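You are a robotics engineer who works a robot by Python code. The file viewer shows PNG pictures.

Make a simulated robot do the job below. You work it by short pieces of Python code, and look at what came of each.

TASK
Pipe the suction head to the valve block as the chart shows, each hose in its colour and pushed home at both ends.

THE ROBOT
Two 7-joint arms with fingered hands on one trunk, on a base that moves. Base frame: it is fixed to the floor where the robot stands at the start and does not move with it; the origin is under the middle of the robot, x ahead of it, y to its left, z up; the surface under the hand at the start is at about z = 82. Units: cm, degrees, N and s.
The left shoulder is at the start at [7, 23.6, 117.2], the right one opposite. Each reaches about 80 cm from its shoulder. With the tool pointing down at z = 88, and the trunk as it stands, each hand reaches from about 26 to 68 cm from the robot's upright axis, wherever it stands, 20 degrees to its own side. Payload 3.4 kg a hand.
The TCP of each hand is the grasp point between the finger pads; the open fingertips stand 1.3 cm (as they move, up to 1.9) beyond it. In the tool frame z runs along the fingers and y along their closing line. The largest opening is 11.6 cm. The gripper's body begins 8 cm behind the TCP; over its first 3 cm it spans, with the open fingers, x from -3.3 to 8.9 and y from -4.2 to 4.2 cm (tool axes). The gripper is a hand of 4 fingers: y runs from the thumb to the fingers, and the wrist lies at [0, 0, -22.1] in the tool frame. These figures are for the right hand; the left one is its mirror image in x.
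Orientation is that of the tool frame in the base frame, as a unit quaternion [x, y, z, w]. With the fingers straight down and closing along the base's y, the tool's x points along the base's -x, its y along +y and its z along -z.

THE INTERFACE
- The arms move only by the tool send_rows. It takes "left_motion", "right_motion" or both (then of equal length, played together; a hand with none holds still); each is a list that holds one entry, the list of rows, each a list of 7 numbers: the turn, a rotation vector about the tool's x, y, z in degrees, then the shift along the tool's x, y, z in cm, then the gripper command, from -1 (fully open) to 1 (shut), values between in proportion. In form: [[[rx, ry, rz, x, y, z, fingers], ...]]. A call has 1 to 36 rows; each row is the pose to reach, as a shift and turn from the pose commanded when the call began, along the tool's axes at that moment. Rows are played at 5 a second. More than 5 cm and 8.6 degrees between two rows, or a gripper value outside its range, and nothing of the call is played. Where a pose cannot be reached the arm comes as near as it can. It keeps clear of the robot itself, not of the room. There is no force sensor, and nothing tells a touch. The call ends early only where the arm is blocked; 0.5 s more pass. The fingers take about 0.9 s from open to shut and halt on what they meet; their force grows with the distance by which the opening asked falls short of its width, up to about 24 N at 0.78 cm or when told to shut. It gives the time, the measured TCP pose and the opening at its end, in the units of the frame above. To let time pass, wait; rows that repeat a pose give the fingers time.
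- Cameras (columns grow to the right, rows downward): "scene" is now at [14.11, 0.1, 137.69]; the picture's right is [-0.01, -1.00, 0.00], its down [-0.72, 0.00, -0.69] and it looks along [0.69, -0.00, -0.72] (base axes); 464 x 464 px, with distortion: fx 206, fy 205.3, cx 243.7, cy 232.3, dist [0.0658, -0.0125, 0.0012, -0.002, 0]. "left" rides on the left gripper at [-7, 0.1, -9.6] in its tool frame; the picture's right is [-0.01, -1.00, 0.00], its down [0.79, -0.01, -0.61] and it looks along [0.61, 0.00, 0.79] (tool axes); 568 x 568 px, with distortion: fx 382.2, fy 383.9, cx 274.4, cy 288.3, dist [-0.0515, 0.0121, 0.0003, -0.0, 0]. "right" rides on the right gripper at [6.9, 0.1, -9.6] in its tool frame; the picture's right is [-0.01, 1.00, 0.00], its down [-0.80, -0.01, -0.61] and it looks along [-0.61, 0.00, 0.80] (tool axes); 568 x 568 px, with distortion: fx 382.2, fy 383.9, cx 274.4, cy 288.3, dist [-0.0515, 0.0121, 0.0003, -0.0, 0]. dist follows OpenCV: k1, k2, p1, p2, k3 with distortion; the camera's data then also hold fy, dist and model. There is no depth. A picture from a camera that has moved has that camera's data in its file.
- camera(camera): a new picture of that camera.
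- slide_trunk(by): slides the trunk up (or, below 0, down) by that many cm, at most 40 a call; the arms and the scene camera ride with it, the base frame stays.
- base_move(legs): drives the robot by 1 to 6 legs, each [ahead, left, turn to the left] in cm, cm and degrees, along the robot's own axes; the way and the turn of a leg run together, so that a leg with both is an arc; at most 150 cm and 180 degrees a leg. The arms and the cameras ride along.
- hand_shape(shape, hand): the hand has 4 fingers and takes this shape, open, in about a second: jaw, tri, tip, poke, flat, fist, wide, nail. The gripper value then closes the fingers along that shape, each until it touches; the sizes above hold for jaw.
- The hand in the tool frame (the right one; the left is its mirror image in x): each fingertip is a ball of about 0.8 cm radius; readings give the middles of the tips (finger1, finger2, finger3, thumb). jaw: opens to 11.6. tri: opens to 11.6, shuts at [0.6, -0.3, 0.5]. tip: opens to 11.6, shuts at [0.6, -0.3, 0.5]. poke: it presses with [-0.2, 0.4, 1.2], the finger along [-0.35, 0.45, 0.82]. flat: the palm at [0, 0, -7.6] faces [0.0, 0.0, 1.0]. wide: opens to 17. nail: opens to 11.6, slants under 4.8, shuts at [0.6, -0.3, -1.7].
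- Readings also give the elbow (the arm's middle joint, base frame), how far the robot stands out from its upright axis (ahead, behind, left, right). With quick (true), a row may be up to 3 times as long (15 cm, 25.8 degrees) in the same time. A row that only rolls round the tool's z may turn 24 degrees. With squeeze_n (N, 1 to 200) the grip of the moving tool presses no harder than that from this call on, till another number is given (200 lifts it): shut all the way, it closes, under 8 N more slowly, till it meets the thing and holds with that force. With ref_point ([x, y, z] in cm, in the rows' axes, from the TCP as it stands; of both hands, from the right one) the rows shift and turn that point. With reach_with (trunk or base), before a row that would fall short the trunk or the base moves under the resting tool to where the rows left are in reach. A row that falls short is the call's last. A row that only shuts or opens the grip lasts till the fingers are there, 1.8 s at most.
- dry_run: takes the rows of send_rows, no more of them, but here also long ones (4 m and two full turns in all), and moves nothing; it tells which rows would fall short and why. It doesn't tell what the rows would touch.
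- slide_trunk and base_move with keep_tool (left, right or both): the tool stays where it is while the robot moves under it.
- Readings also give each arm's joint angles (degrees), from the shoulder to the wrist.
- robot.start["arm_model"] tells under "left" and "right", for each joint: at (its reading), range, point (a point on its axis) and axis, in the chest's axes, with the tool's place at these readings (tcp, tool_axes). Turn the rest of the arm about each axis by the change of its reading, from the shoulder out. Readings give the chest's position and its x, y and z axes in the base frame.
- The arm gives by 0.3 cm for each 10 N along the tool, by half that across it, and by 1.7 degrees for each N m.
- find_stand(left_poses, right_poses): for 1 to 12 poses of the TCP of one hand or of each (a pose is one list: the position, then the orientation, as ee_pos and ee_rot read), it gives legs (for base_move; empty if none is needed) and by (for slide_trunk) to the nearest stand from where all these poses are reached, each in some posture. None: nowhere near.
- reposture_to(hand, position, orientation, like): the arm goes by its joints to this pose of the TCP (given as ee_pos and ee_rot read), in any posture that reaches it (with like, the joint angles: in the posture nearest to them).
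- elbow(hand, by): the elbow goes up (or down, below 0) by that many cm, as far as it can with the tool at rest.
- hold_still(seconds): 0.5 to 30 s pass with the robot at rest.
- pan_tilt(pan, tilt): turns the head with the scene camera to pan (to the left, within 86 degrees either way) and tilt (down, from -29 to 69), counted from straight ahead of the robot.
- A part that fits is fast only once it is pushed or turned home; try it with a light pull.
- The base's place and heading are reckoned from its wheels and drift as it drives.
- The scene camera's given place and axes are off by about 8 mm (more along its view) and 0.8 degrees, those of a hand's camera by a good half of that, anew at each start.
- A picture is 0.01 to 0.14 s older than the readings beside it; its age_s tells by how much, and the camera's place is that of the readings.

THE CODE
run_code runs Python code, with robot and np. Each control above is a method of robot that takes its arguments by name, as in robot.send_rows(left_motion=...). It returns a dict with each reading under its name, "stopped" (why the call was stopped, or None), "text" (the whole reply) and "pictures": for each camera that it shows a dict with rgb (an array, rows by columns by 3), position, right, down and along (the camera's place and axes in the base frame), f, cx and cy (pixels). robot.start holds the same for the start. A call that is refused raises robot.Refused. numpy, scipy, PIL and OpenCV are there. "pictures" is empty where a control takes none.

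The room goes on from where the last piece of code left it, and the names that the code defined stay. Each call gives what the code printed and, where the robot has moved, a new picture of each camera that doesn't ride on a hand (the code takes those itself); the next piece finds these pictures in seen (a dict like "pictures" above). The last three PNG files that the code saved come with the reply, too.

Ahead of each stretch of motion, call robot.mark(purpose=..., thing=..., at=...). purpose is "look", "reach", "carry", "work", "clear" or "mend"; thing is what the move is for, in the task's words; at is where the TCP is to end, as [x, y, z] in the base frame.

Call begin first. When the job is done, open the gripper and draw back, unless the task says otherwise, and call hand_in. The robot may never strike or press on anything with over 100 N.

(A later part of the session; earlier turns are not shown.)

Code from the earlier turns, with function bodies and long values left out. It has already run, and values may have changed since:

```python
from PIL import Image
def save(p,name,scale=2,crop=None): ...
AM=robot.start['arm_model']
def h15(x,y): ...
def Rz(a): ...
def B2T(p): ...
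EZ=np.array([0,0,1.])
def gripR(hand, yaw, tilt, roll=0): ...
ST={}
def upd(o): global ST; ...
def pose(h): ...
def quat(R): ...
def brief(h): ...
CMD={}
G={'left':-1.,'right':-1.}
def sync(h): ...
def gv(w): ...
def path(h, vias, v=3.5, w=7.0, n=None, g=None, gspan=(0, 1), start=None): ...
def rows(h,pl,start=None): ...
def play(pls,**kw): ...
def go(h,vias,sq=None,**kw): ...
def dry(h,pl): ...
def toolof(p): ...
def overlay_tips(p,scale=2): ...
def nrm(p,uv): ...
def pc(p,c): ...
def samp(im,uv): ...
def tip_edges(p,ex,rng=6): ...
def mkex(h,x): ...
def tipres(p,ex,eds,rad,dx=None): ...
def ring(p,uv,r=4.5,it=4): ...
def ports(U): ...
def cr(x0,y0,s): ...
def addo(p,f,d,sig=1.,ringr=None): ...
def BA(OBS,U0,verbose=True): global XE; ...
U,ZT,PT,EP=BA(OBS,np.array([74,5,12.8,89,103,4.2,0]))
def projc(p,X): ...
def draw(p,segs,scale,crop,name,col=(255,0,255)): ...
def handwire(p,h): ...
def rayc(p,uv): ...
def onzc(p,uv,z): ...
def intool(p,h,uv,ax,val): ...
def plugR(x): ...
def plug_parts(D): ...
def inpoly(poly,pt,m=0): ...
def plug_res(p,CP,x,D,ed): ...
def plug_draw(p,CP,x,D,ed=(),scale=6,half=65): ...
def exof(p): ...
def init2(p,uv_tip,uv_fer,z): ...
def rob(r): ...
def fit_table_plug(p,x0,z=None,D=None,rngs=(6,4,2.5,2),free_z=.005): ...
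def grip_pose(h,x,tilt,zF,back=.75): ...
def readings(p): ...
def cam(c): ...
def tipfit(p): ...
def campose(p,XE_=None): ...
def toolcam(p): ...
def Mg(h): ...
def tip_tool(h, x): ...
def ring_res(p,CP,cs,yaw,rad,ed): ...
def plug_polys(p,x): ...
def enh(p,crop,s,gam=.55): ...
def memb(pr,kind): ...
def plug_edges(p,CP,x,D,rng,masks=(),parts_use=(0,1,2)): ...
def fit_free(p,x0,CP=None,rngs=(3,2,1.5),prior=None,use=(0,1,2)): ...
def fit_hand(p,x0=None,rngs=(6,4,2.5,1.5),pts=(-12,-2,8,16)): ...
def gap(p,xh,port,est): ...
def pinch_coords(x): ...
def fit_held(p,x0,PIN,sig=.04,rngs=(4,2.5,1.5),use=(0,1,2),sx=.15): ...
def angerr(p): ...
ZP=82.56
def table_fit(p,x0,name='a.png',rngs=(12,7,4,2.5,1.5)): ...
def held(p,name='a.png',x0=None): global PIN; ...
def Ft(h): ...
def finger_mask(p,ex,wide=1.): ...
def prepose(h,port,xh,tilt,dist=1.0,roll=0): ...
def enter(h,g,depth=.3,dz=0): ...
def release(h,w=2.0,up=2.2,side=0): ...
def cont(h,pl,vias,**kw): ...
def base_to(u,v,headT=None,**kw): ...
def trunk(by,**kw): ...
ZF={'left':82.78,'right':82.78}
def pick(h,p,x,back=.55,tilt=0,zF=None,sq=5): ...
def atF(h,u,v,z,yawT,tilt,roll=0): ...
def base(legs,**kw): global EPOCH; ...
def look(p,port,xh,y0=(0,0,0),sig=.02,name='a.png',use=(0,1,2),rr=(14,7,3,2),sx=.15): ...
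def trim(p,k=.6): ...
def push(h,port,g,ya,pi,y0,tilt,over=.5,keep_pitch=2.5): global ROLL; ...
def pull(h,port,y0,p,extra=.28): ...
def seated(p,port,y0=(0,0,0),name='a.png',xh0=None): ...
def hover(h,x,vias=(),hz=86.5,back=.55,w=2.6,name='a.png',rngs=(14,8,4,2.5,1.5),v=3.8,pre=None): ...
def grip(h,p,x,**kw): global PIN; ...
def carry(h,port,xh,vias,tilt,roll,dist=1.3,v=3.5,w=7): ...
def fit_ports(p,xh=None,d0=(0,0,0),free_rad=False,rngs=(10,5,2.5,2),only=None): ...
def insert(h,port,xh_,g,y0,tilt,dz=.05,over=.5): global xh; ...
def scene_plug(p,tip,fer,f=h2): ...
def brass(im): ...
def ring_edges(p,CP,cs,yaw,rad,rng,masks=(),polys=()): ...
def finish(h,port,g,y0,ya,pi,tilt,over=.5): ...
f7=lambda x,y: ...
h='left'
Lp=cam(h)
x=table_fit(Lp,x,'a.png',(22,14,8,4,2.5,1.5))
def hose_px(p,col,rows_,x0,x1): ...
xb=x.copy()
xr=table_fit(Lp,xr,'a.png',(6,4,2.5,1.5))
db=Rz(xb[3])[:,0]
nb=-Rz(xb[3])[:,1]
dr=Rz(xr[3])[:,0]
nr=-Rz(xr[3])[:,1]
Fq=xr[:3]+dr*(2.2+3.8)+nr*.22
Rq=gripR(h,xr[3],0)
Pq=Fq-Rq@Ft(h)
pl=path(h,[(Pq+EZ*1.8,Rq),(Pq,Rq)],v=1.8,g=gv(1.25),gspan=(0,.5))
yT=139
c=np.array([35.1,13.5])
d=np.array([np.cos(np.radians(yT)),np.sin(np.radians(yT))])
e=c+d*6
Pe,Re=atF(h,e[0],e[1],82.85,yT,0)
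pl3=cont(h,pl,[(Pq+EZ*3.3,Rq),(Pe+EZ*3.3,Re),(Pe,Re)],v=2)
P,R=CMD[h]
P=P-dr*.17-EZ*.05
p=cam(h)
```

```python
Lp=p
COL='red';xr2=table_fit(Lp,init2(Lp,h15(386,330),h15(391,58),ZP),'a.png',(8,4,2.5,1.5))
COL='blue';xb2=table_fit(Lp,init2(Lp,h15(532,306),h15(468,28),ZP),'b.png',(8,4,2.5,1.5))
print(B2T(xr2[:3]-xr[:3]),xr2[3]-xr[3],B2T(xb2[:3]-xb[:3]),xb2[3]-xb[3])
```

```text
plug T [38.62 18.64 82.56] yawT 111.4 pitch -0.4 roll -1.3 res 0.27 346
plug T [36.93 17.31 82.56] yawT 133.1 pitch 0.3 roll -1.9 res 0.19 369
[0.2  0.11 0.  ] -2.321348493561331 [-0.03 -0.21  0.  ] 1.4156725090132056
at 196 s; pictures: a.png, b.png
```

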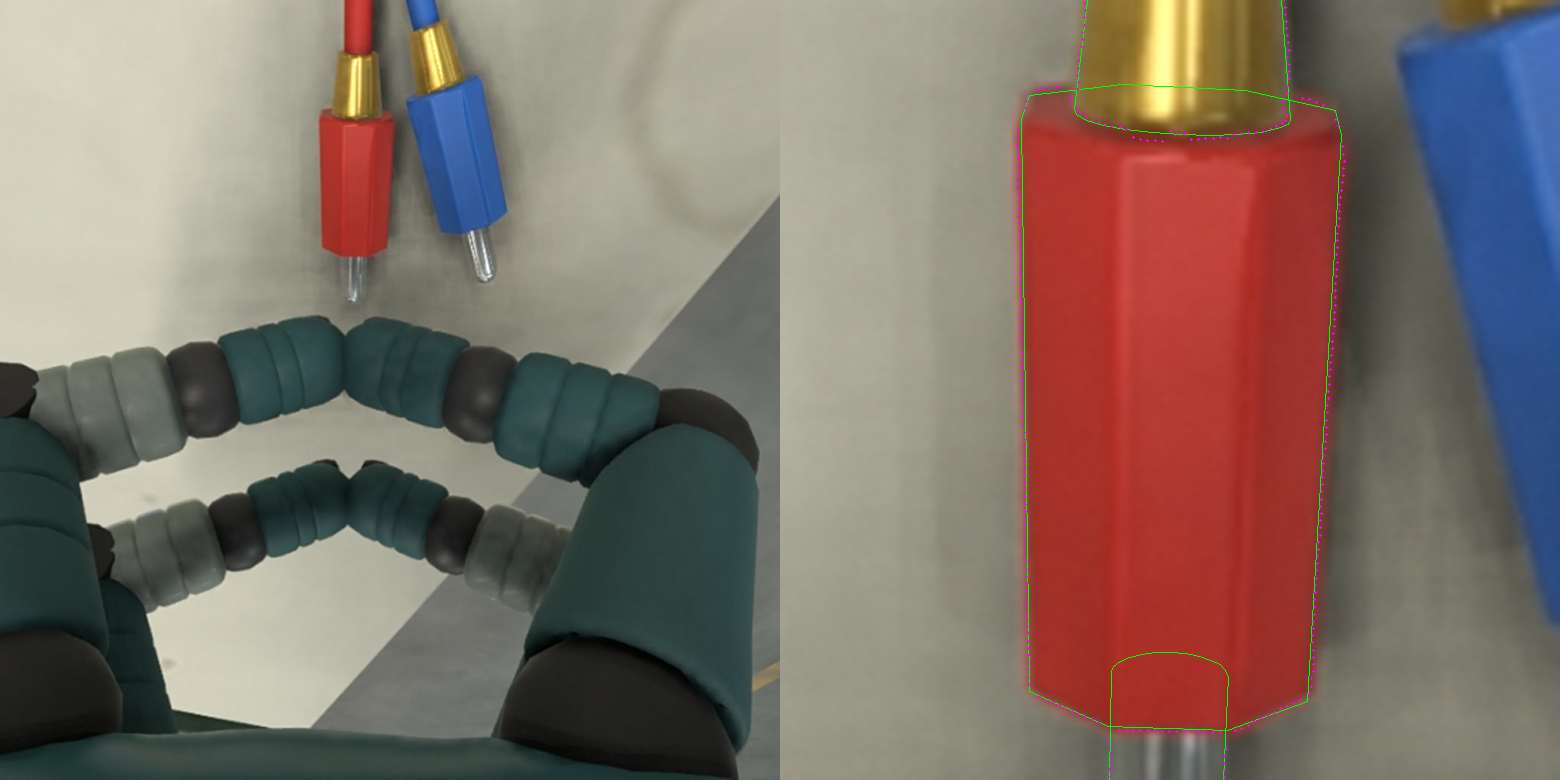

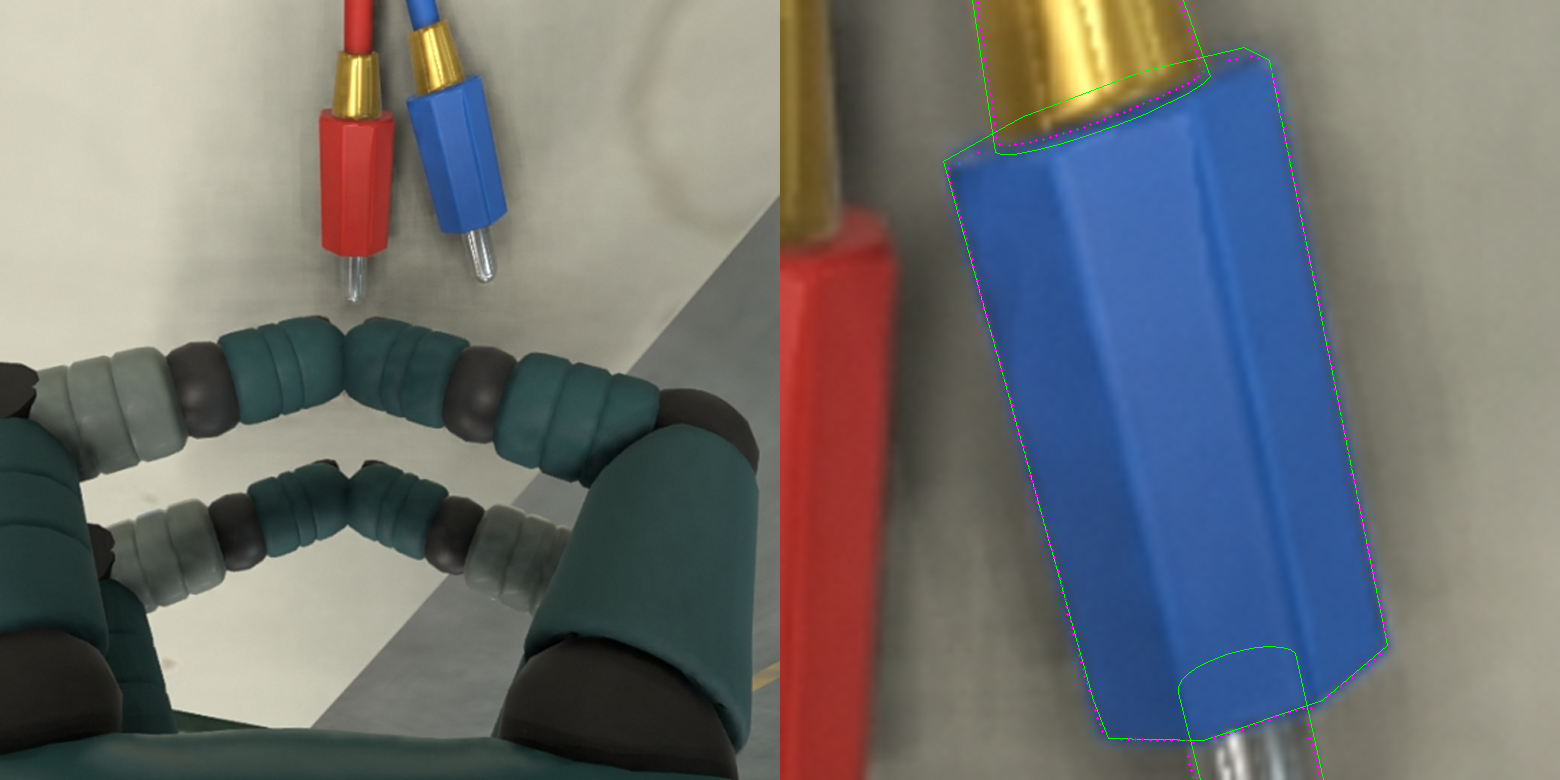

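```python
def forkP(S,yT,z):
    d=np.array([np.cos(np.radians(yT)),np.sin(np.radians(yT))]);e=np.array(S)+3.8*d;return atF(h,e[0],e[1],z,yT,0)
yT=xr2[3]-U[2];dr=Rz(xr2[3])[:,0];S=B2T(xr2[:3]+dr*2.05+(CMD[h][0]-Lp['tool'][0]))[:2]
v0=forkP(S,yT,82.66)
robot.mark(purpose='mend',thing='free red plug, slid away from the blue one',at=forkP(S+[5.9,1.3],86,82.66)[0].tolist())
pl=path(h,[(v0[0]+EZ*1.5,v0[1]),v0],v=1.5,g=gv(1.2),gspan=(0,.3))
pl=cont(h,pl,[forkP(S+[3,.9],99,82.66),forkP(S+[5.9,1.3],86,82.66)],v=1.2,g=gv(.8),gspan=(0,.2))
print(len(pl),dry(h,pl))
play({h:pl});p=cam(h);save(p,'a.png',1.5);print(ST[h+'_fingertips'])
```

```text
13 every row is in reach
left fingertips at the last pose, as now bent (base frame): [[38.4, 31.2, 82.7], [37.8, 35.0, 82.7], [36.6, 34.8, 82.7], [37.2, 31.0, 82.8]]
[[-1.95, 0.96, -1.92], [1.91, 0.97, -1.88], [1.83, -1.02, -2.0], [-1.89, -1.09, -1.81]]
at 199 s; pictures: scene, a.png
```

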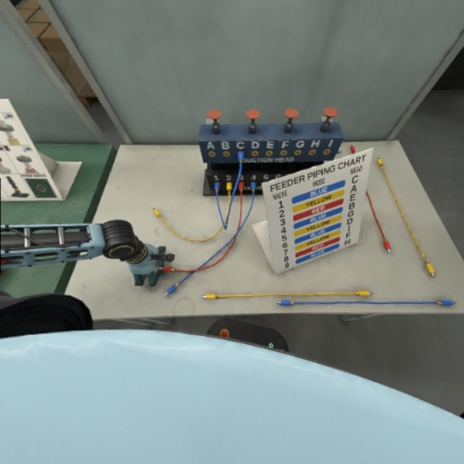

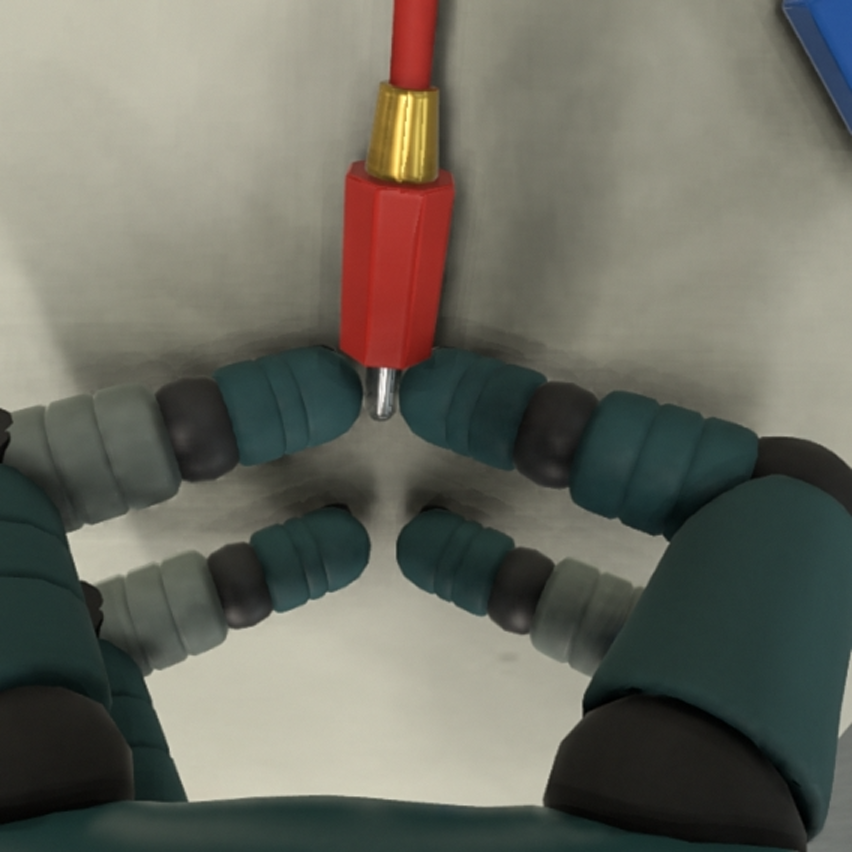

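```python
COL='red';xr=table_fit(p,init2(p,h15(381,418),h15(410,85),ZP),'c.png',(8,4,2.5,1.5))
robot.mark(purpose='reach',thing='free red plug that lies across the blue hose',at=grip_pose(h,xr,0,ZF[h],.55)[0].tolist())
P,R=CMD[h]
Lp,xr=hover(h,xr,vias=[(P+EZ*2.2-Rz(xr[3])[:,0]*.3,R)],hz=85.4,v=2.5)
Sx=cam('scene');Image.fromarray(enh(Sx,(140,170,280,310),7,.9)).save('b.png')
```

```text
plug T [43.24 19.74 82.56] yawT 80.5 pitch -0.5 roll 1.7 res 0.35 417
left T [42.9  17.31 83.71] q [ 27.  75. -74. 129.  48. -66.  64.] w 2.52 elbowT [ 33.  43. 120.] chest [10.8, 0.26, 128.17] base [10.19, 0.17, 0.3] t 200.6
trim [ 0.04 -0.04 -0.02]
numpy/_core/fromnumeric.py:3860: RuntimeWarning: Mean of empty slice.
  return _methods._mean(a, axis=axis, dtype=dtype,
numpy/_core/_methods.py:144: RuntimeWarning: invalid value encountered in scalar divide
  ret = ret.dtype.type(ret / rcount)
plug T [43.24 19.74 82.56] yawT 80.5 pitch 0.0 roll 0.0 res nan 0
at 201 s; pictures: scene, c.png, a.png, b.png
```

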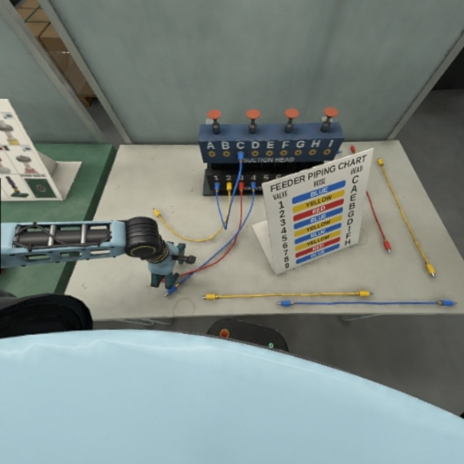

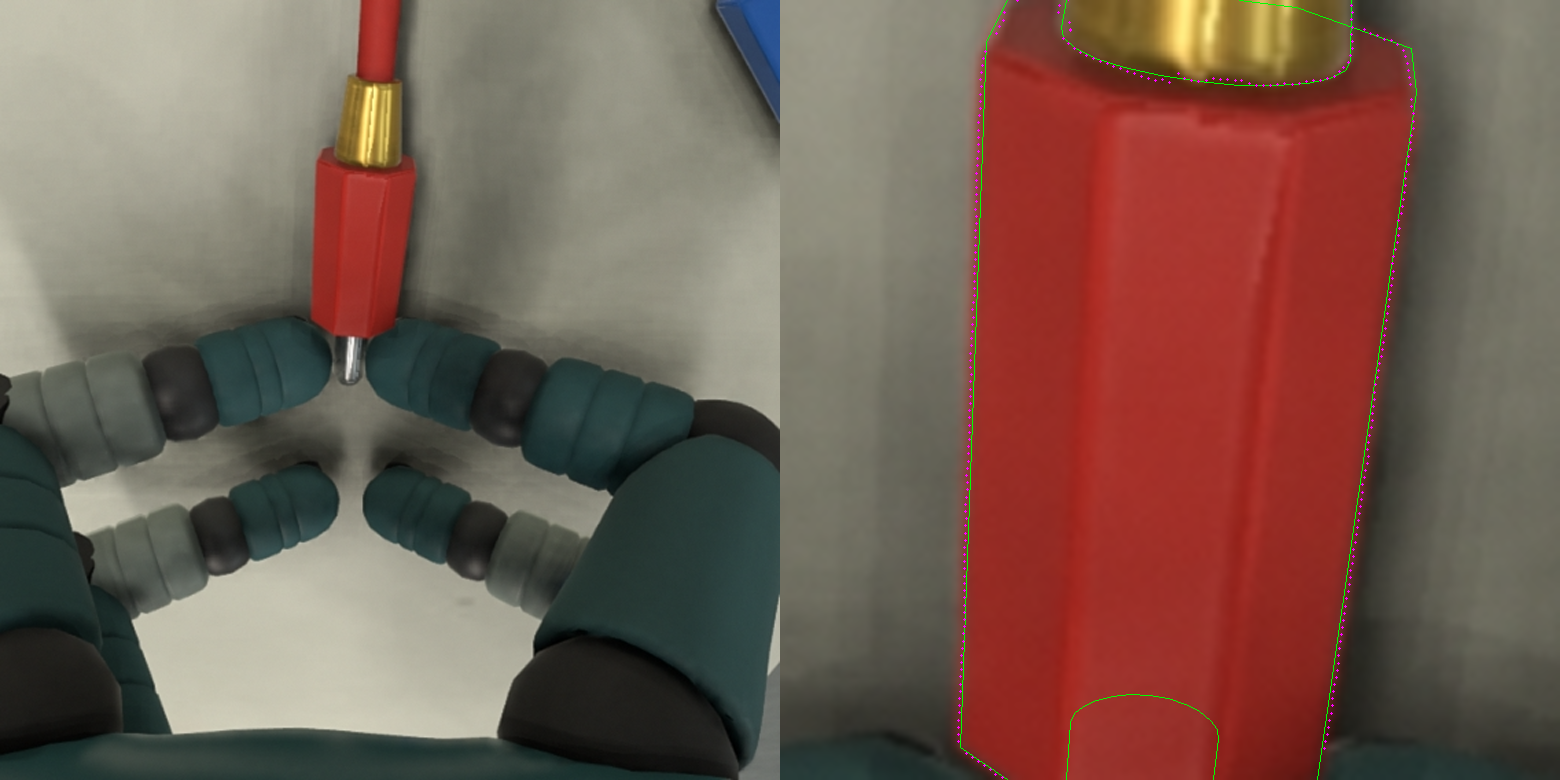

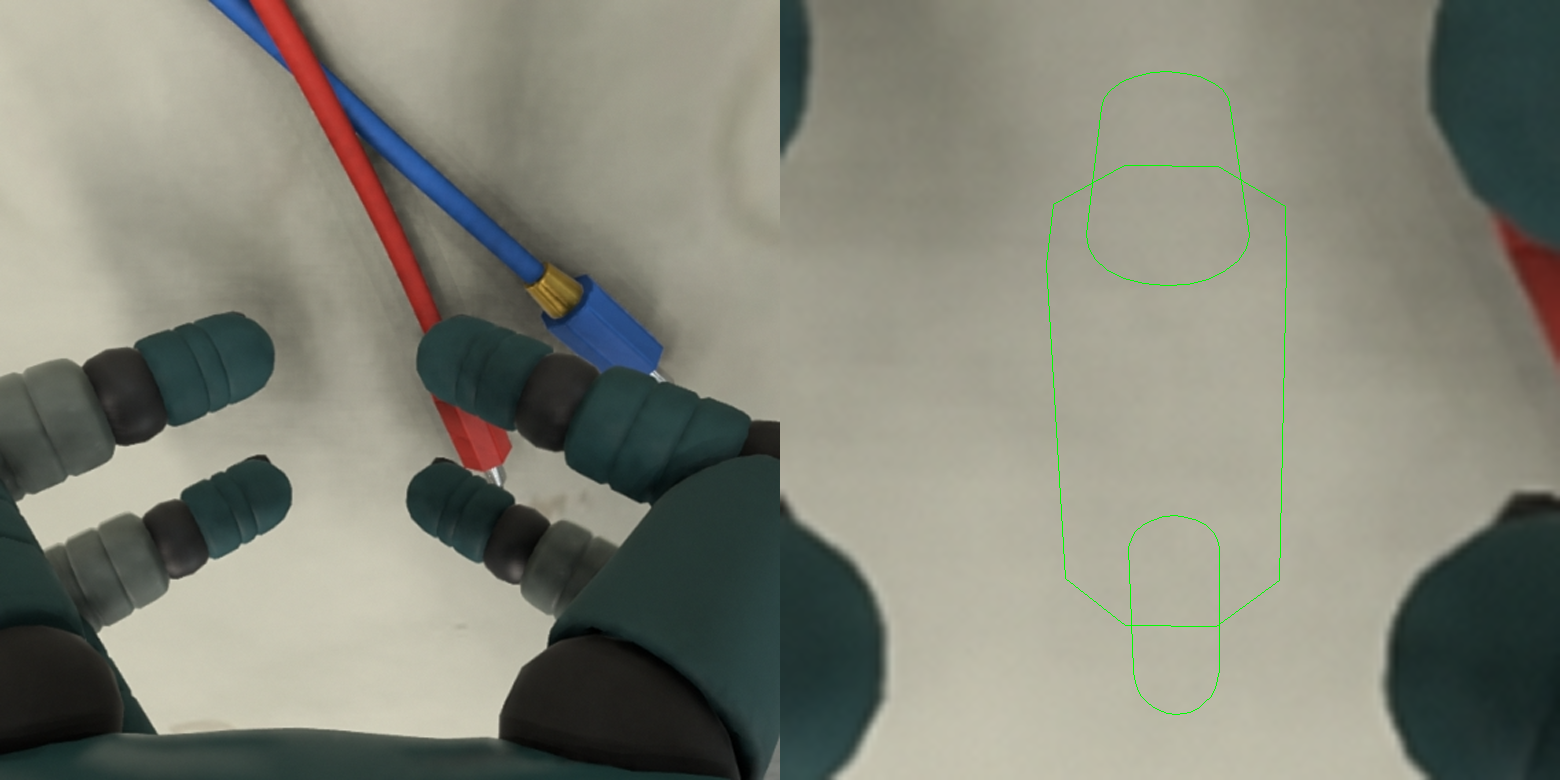

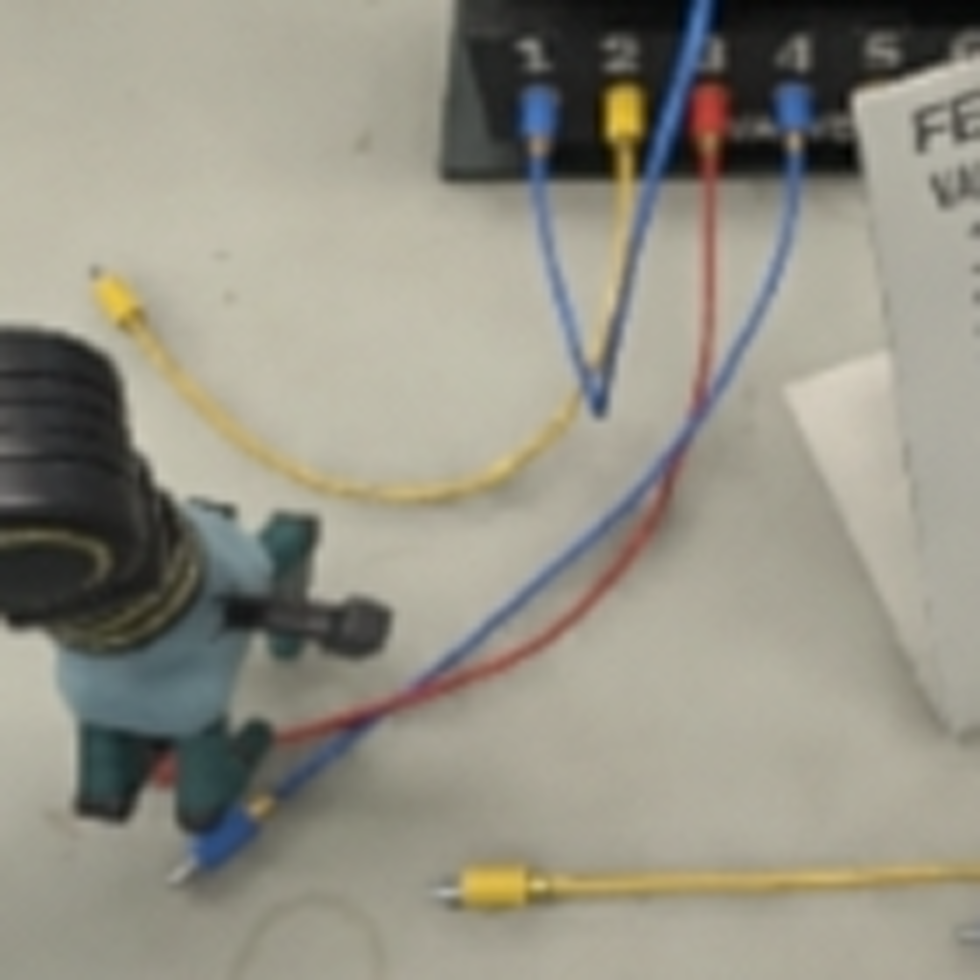

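```python
f78=lambda x,y:((x+.5)*568/780-.5,(y+.5)*568/780-.5)
COL='blue';xb=table_fit(Lp,xb2,'b.png',(8,4,2.5,1.5))
COL='red';x0=init2(Lp,f78(503,490),f78(440,345),ZP);print(B2T(x0[:3]),x0[3]-U[2]);xr=table_fit(Lp,x0,'a.png',(8,4,2.5,1.5))
db=Rz(xb[3])[:,0];nb=-Rz(xb[3])[:,1];dr=Rz(xr[3])[:,0];nr=-Rz(xr[3])[:,1]
for a in(1.29,-.55,-1.29,-4.35):
    q=xr[:3]+dr*a-xb[:3];print(a,'in blue frame',round(q@db,2),round(q@nb,2))
for q in[(432,320),(400,255),(360,180),(320,100)]:
    w=onzc(Lp,f78(*q),82.6)-xr[:3];print(round(w@dr,2),round(w@nr,2))
```

```text
plug T [36.98 17.41 82.56] yawT 132.9 pitch 0.2 roll -3.4 res 0.10 159
[40.08 19.74 82.56] 105.10837522332665
plug T [40.12 19.6  82.56] yawT 104.1 pitch -0.1 roll -2.1 res 0.18 103
1.29 in blue frame 0.59 4.41
-0.55 in blue frame -1.02 3.52
-1.29 in blue frame -1.67 3.17
-4.35 in blue frame -4.35 1.69
-3.19 -0.02
-4.93 0.09
-6.68 0.24
-8.25 0.33
at 201 s; pictures: b.png, a.png
```

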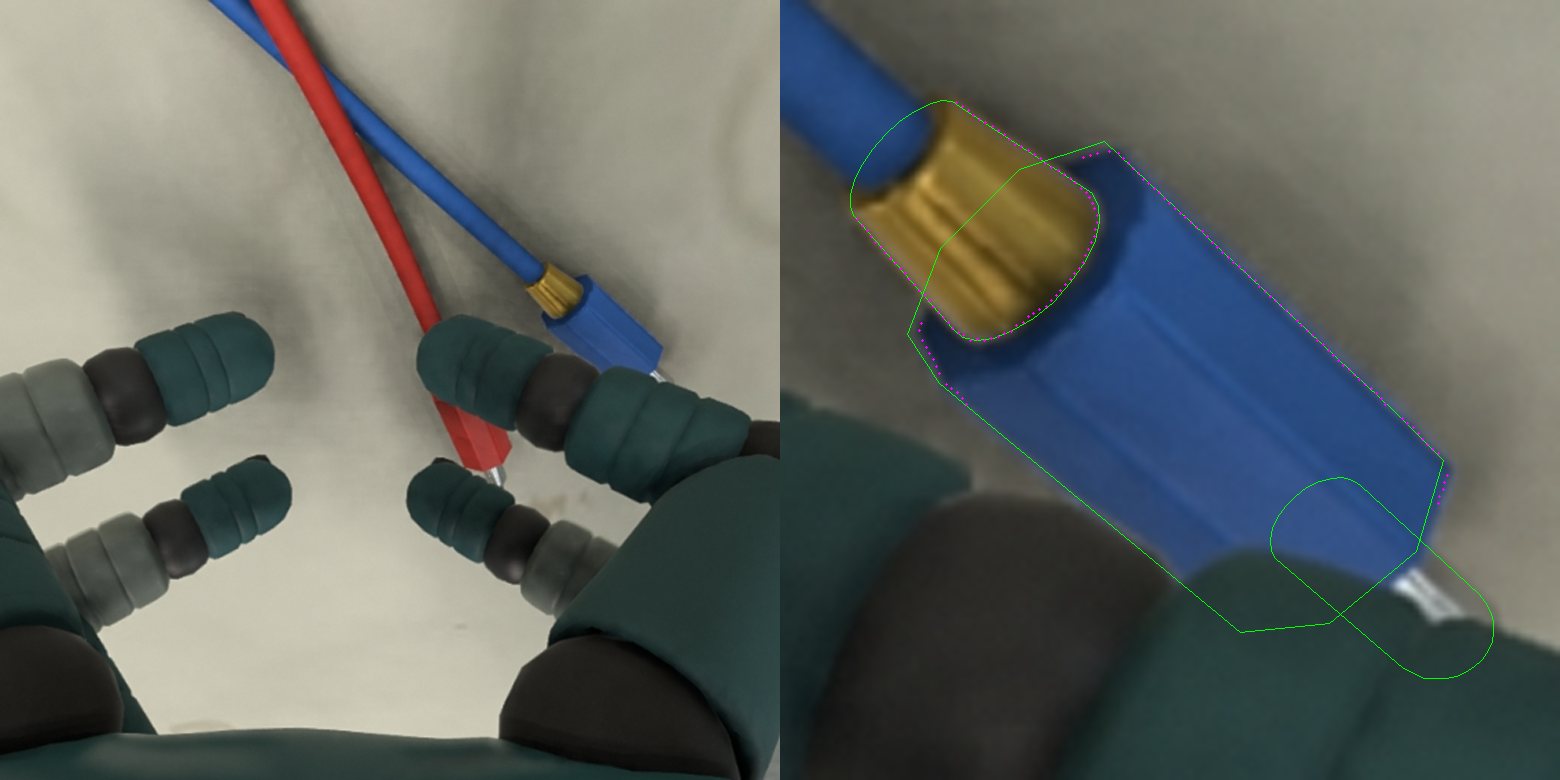

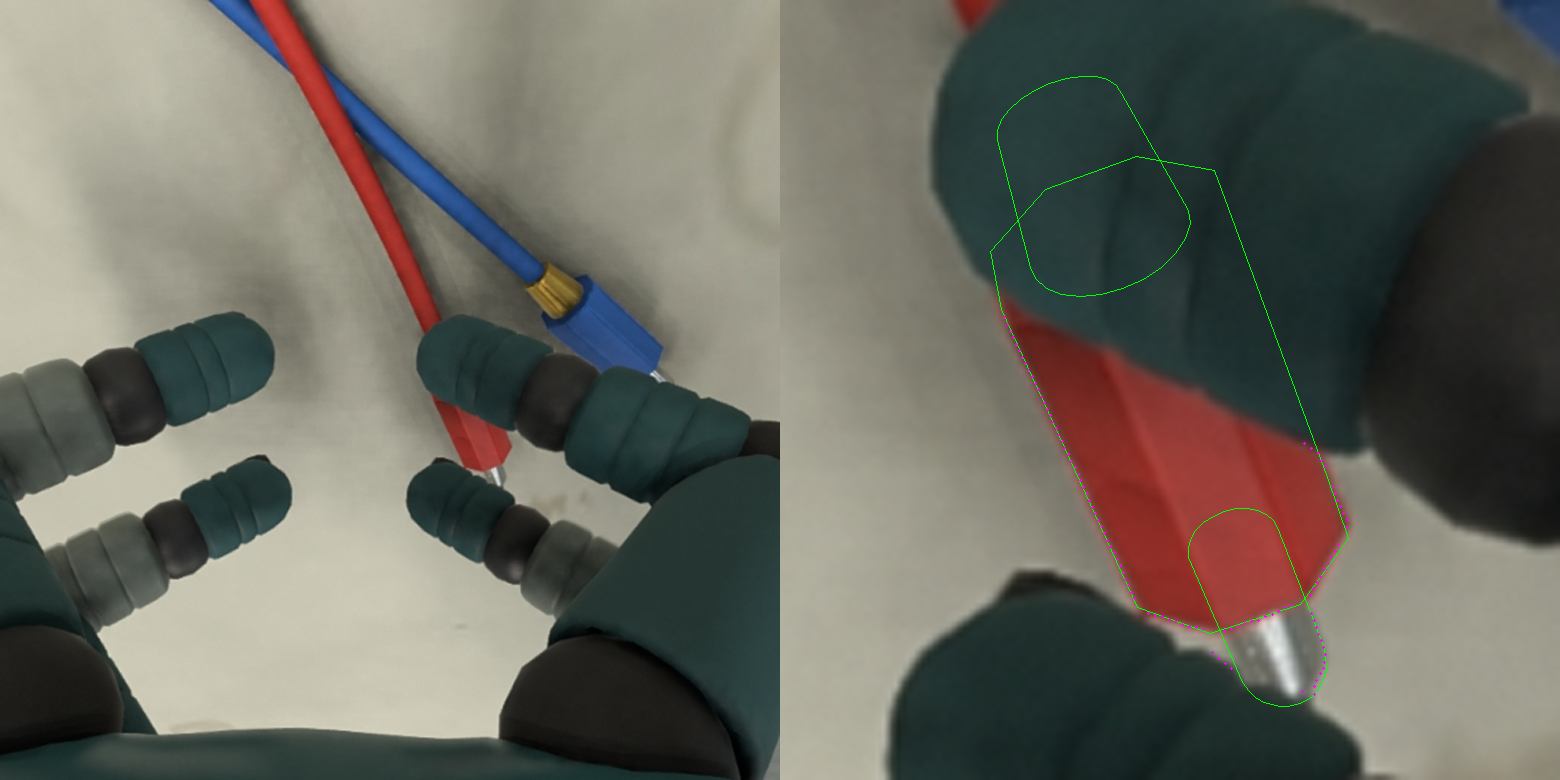

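```python
xg=xr.copy();F=xr[:3]-dr*.55+nr*.25;xg[3]-=10.5;xg[:3]=F+Rz(xg[3])[:,0]*.55
P,R=grip_pose(h,xg,0,ZF[h],.55);P[:2]+=(CMD[h][0]-Lp['tool'][0])[:2]
robot.mark(purpose='reach',thing='free red plug that lies across the blue hose',at=P.tolist())
pl=path(h,[(P+EZ*1.9,R),(P,R)],v=1.6,g=gv(2.0),gspan=(0,.5))
play({h:pl},squeeze_n=5);p=cam(h);save(p,'a.png',1.5);print(ST[h+'_fingertips'])
```

```text
[[-1.9, 1.78, -1.76], [1.95, 1.78, -1.69], [1.89, -1.86, -1.75], [-1.85, -1.58, -1.9]]
at 202 s; pictures: scene, a.png
```

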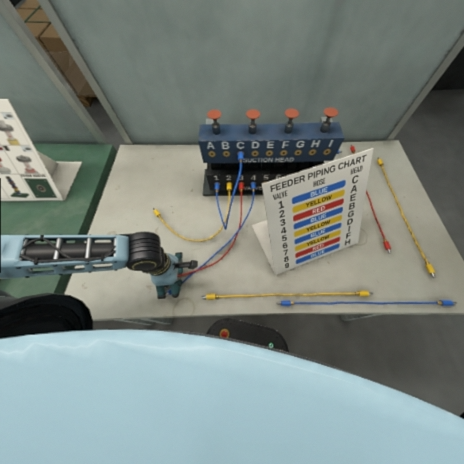

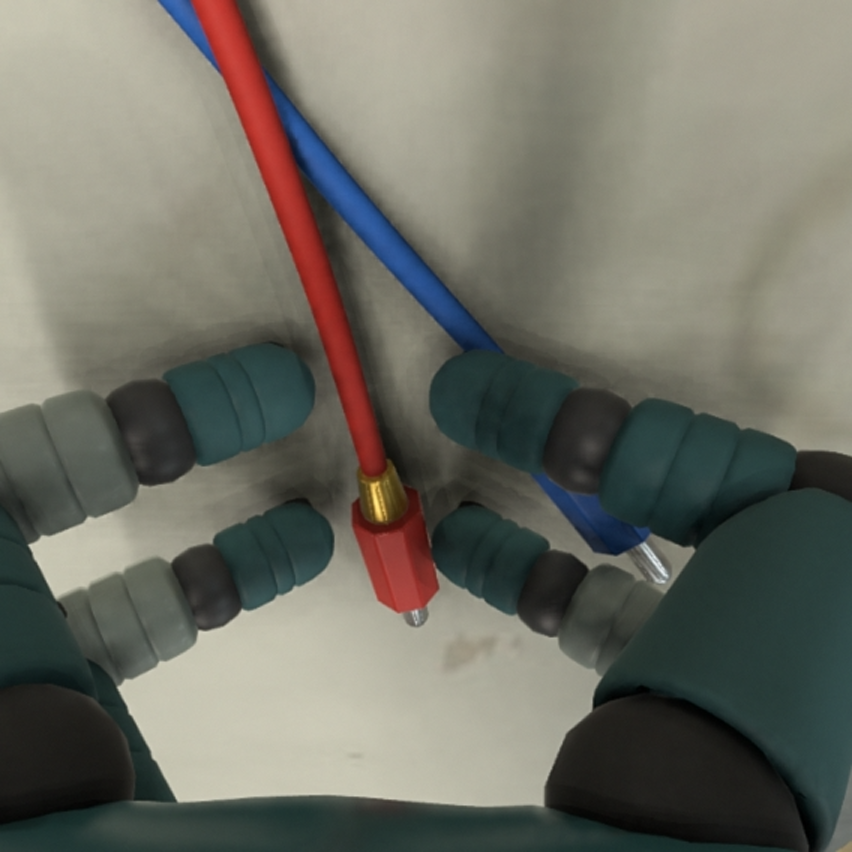

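```python
P,R=CMD[h];play({h:[(P,R,1.)]},squeeze_n=5);p=cam(h);save(p,'a.png',1.5);print(ST[h+'_fingertips'])
```

```text
[[-1.94, 0.32, -1.76], [1.93, 1.29, -1.79], [1.88, -1.4, -1.63], [-1.92, -1.49, -1.96]]
at 205 s; pictures: scene, a.png
```

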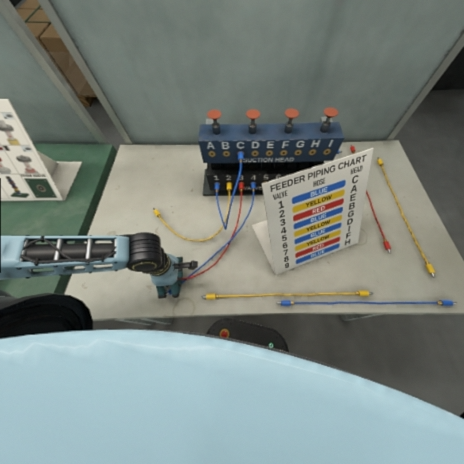

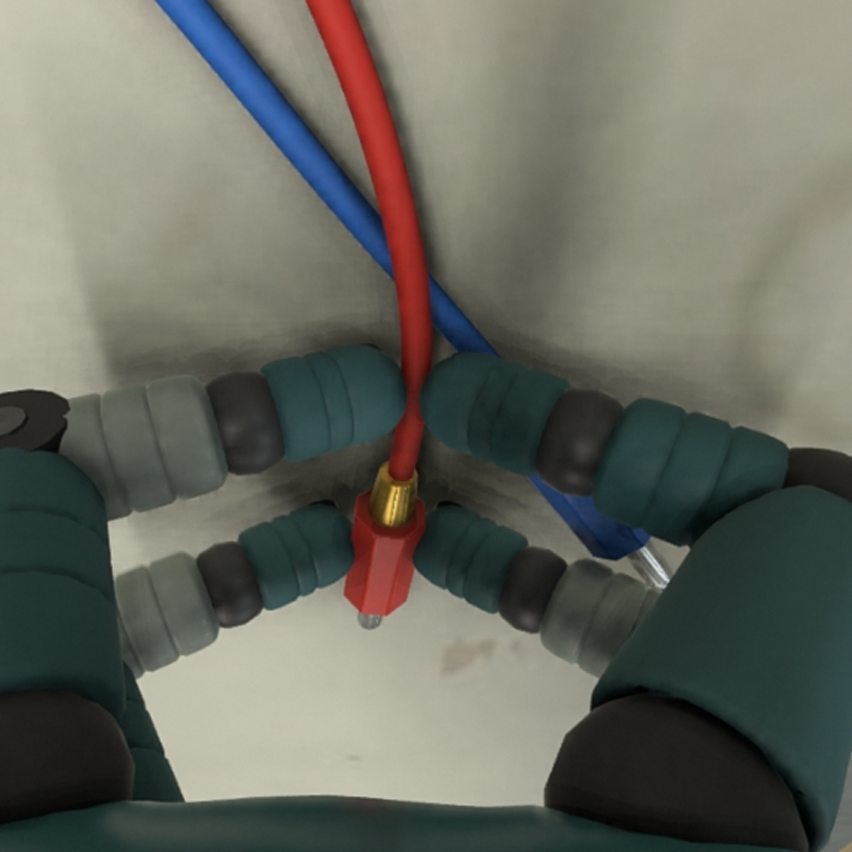

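```python
robot.mark(purpose='carry',thing='free red plug, off the blue hose',at=atF(h,35.5,13.2,82.85,139,0)[0].tolist())
P,R=CMD[h];go(h,[(P+EZ*3.8,R)],v=1.2);p=cam(h);save(p,'a.png',1.5);print(ST[h+'_fingertips'])
```

```text
[[-1.88, 0.34, -1.64], [1.93, 1.2, -1.71], [1.87, -1.26, -1.68], [-1.89, -1.48, -1.88]]
at 207 s; pictures: scene, a.png
```

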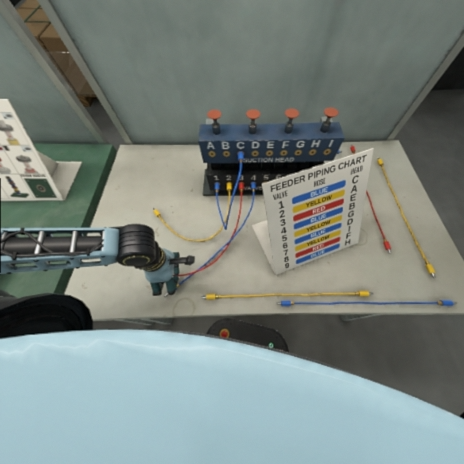

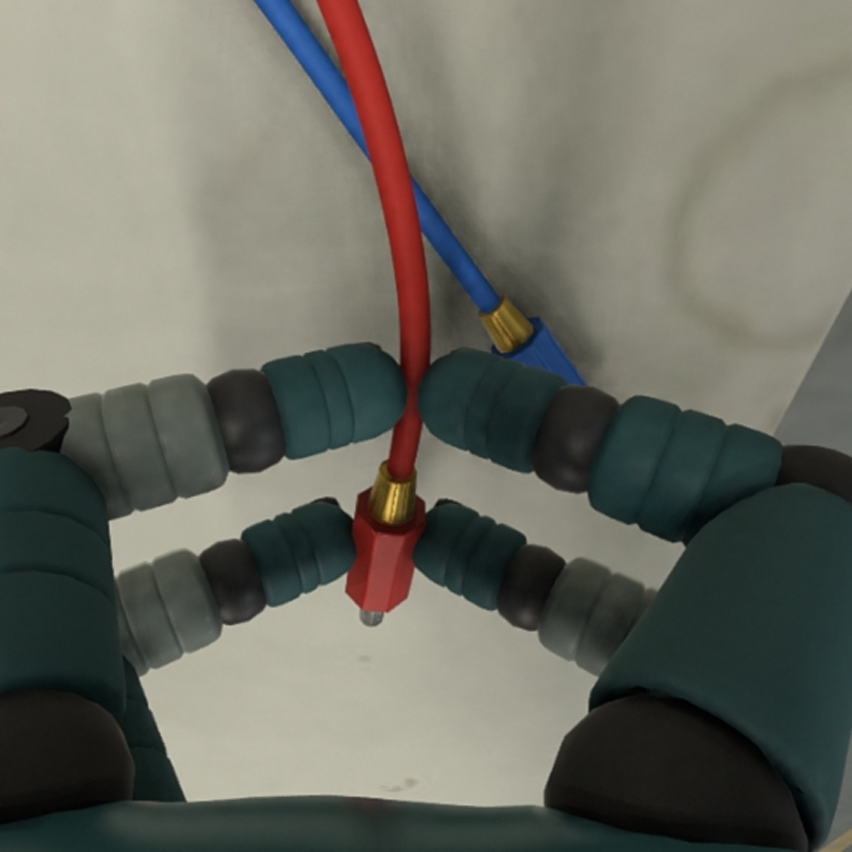

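```python
P,R=CMD[h];Pe,Re=atF(h,35.4,13.2,82.85,142,0)
pl=path(h,[(Pe+EZ*3.3,Re),(Pe,Re)],v=2.2)
pl2=pl+[(Pe,Re,gv(1.8)),(Pe+EZ*.3,Re,gv(2.0)),(Pe+EZ*1.2,Re,gv(2.2))]
Ph,Rh=grip_pose(h,xb,0,86.,back=.55)
pl3=cont(h,pl2,[(Pe+EZ*2.8+(Ph-Pe)*[.2,.2,0],Re),(Ph,Rh)],v=2.5,g=gv(2.5))
print(dry(h,pl3))
play({h:pl2})
robot.mark(purpose='reach',thing='free plug of the blue hose from valve 4',at=grip_pose(h,xb,0,ZF[h],.55)[0].tolist())
play({h:pl3[len(pl2):]});brief(h);Lp=cam(h);print(trim(Lp,.5));COL='blue';x=table_fit(Lp,xb,'a.png')
```

```text
every row is in reach
left fingertips at the last pose, as now bent (base frame): [[35.9, 23.3, 86.0], [33.3, 26.2, 85.9], [31.8, 24.1, 85.9], [34.8, 21.8, 86.2]]
left T [38.66 15.82 84.28] q [ 18.  74. -70. 136.  40. -70. 123.] w 2.48 elbowT [ 32.  43. 119.] chest [10.91, 0.18, 127.99] base [10.19, 0.17, 0.3] t 212.1
[-0.02  0.08  0.01]
plug T [37.33 17.62 82.56] yawT 128.9 pitch 0.2 roll 0.1 res 0.13 225
at 212 s; pictures: scene, a.png
```

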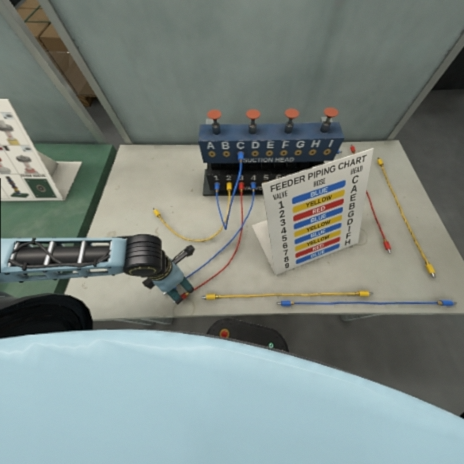

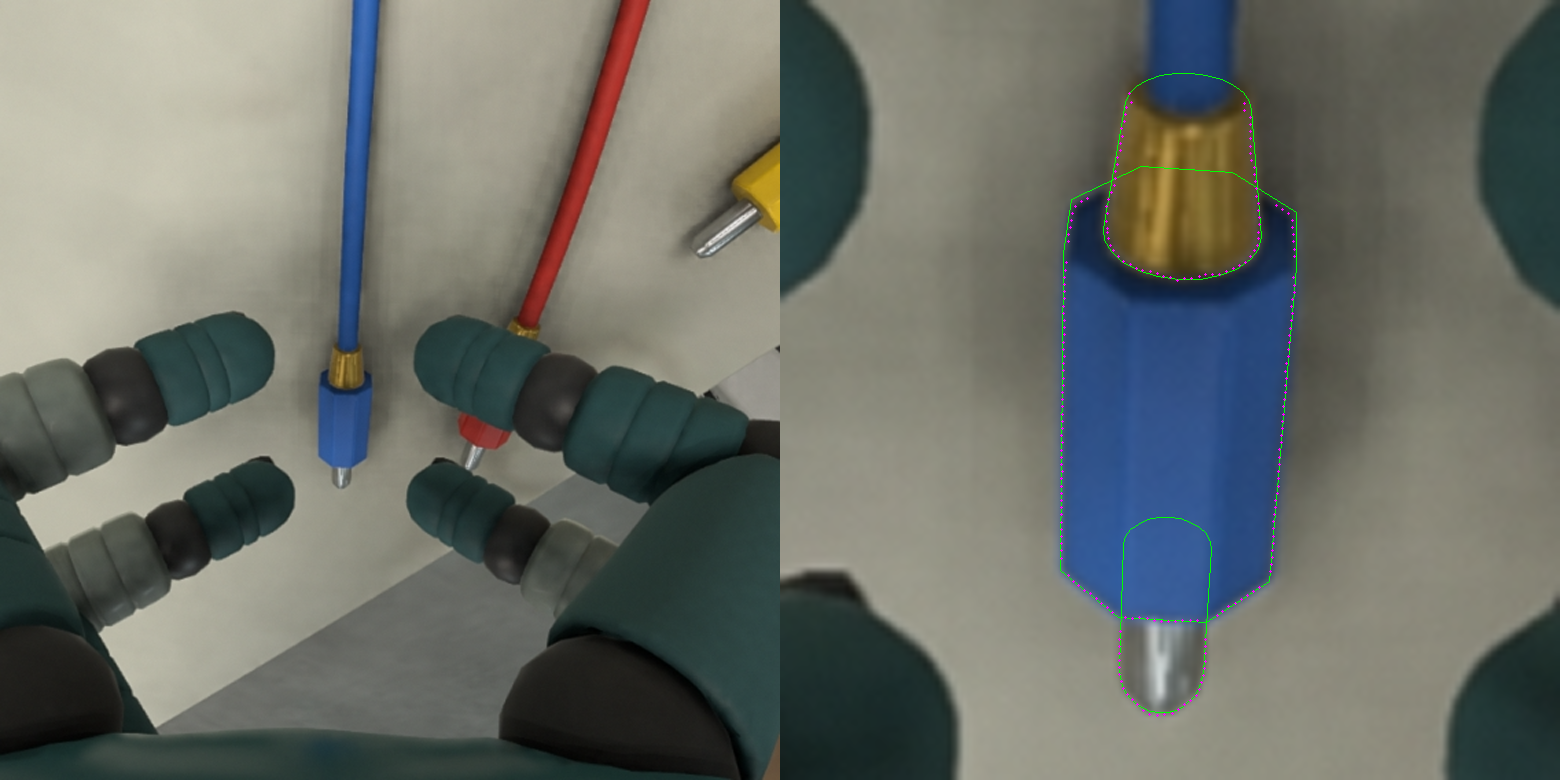

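```python
xh=grip(h,Lp,x)
robot.mark(purpose='carry',thing='blue plug to port B',at=prepose(h,'B',xh,2,1.3,-4)[0].tolist())
xh,g,y0,est,ya,pi=carry(h,'B',xh,[atF(h,37,10,89,135,0),atF(h,42,8,102,100,0),atF(h,53,7,108,48,0)],2,-4,dist=1.3)
```

```text
grip lag [-0.06  0.04  0.12] tips [0.79, 1.23, -1.3, -0.76] free [ 0.6  -0.06 -0.41  0.43  1.85 -0.36] held [ 0.58 -0.06 -0.39  0.42  1.75 -0.16] 197 0.23
left T [ 65.73   0.51 100.31] q [ 67.  35. -68.  87.  71. -92. -31.] w 0.24 elbowT [ 48.  27. 120.] chest [11.0, 0.01, 128.06] base [10.19, 0.17, 0.3] t 220.6
[0.79, 1.23, -1.3, -0.89]
plug [ 0.42 -0.02 -0.4   0.55  0.14 -7.09] 0.3 166 pin [-0.42  0.02  0.4 ] | port [ 71.83   0.51 101.86] 0.14 140 | GAP [1.32 0.   0.11] yaw -0.4 pitch 2.0 lag [-0.26 -0.18  0.05]
at 221 s; pictures: scene, b.png, a.png
```

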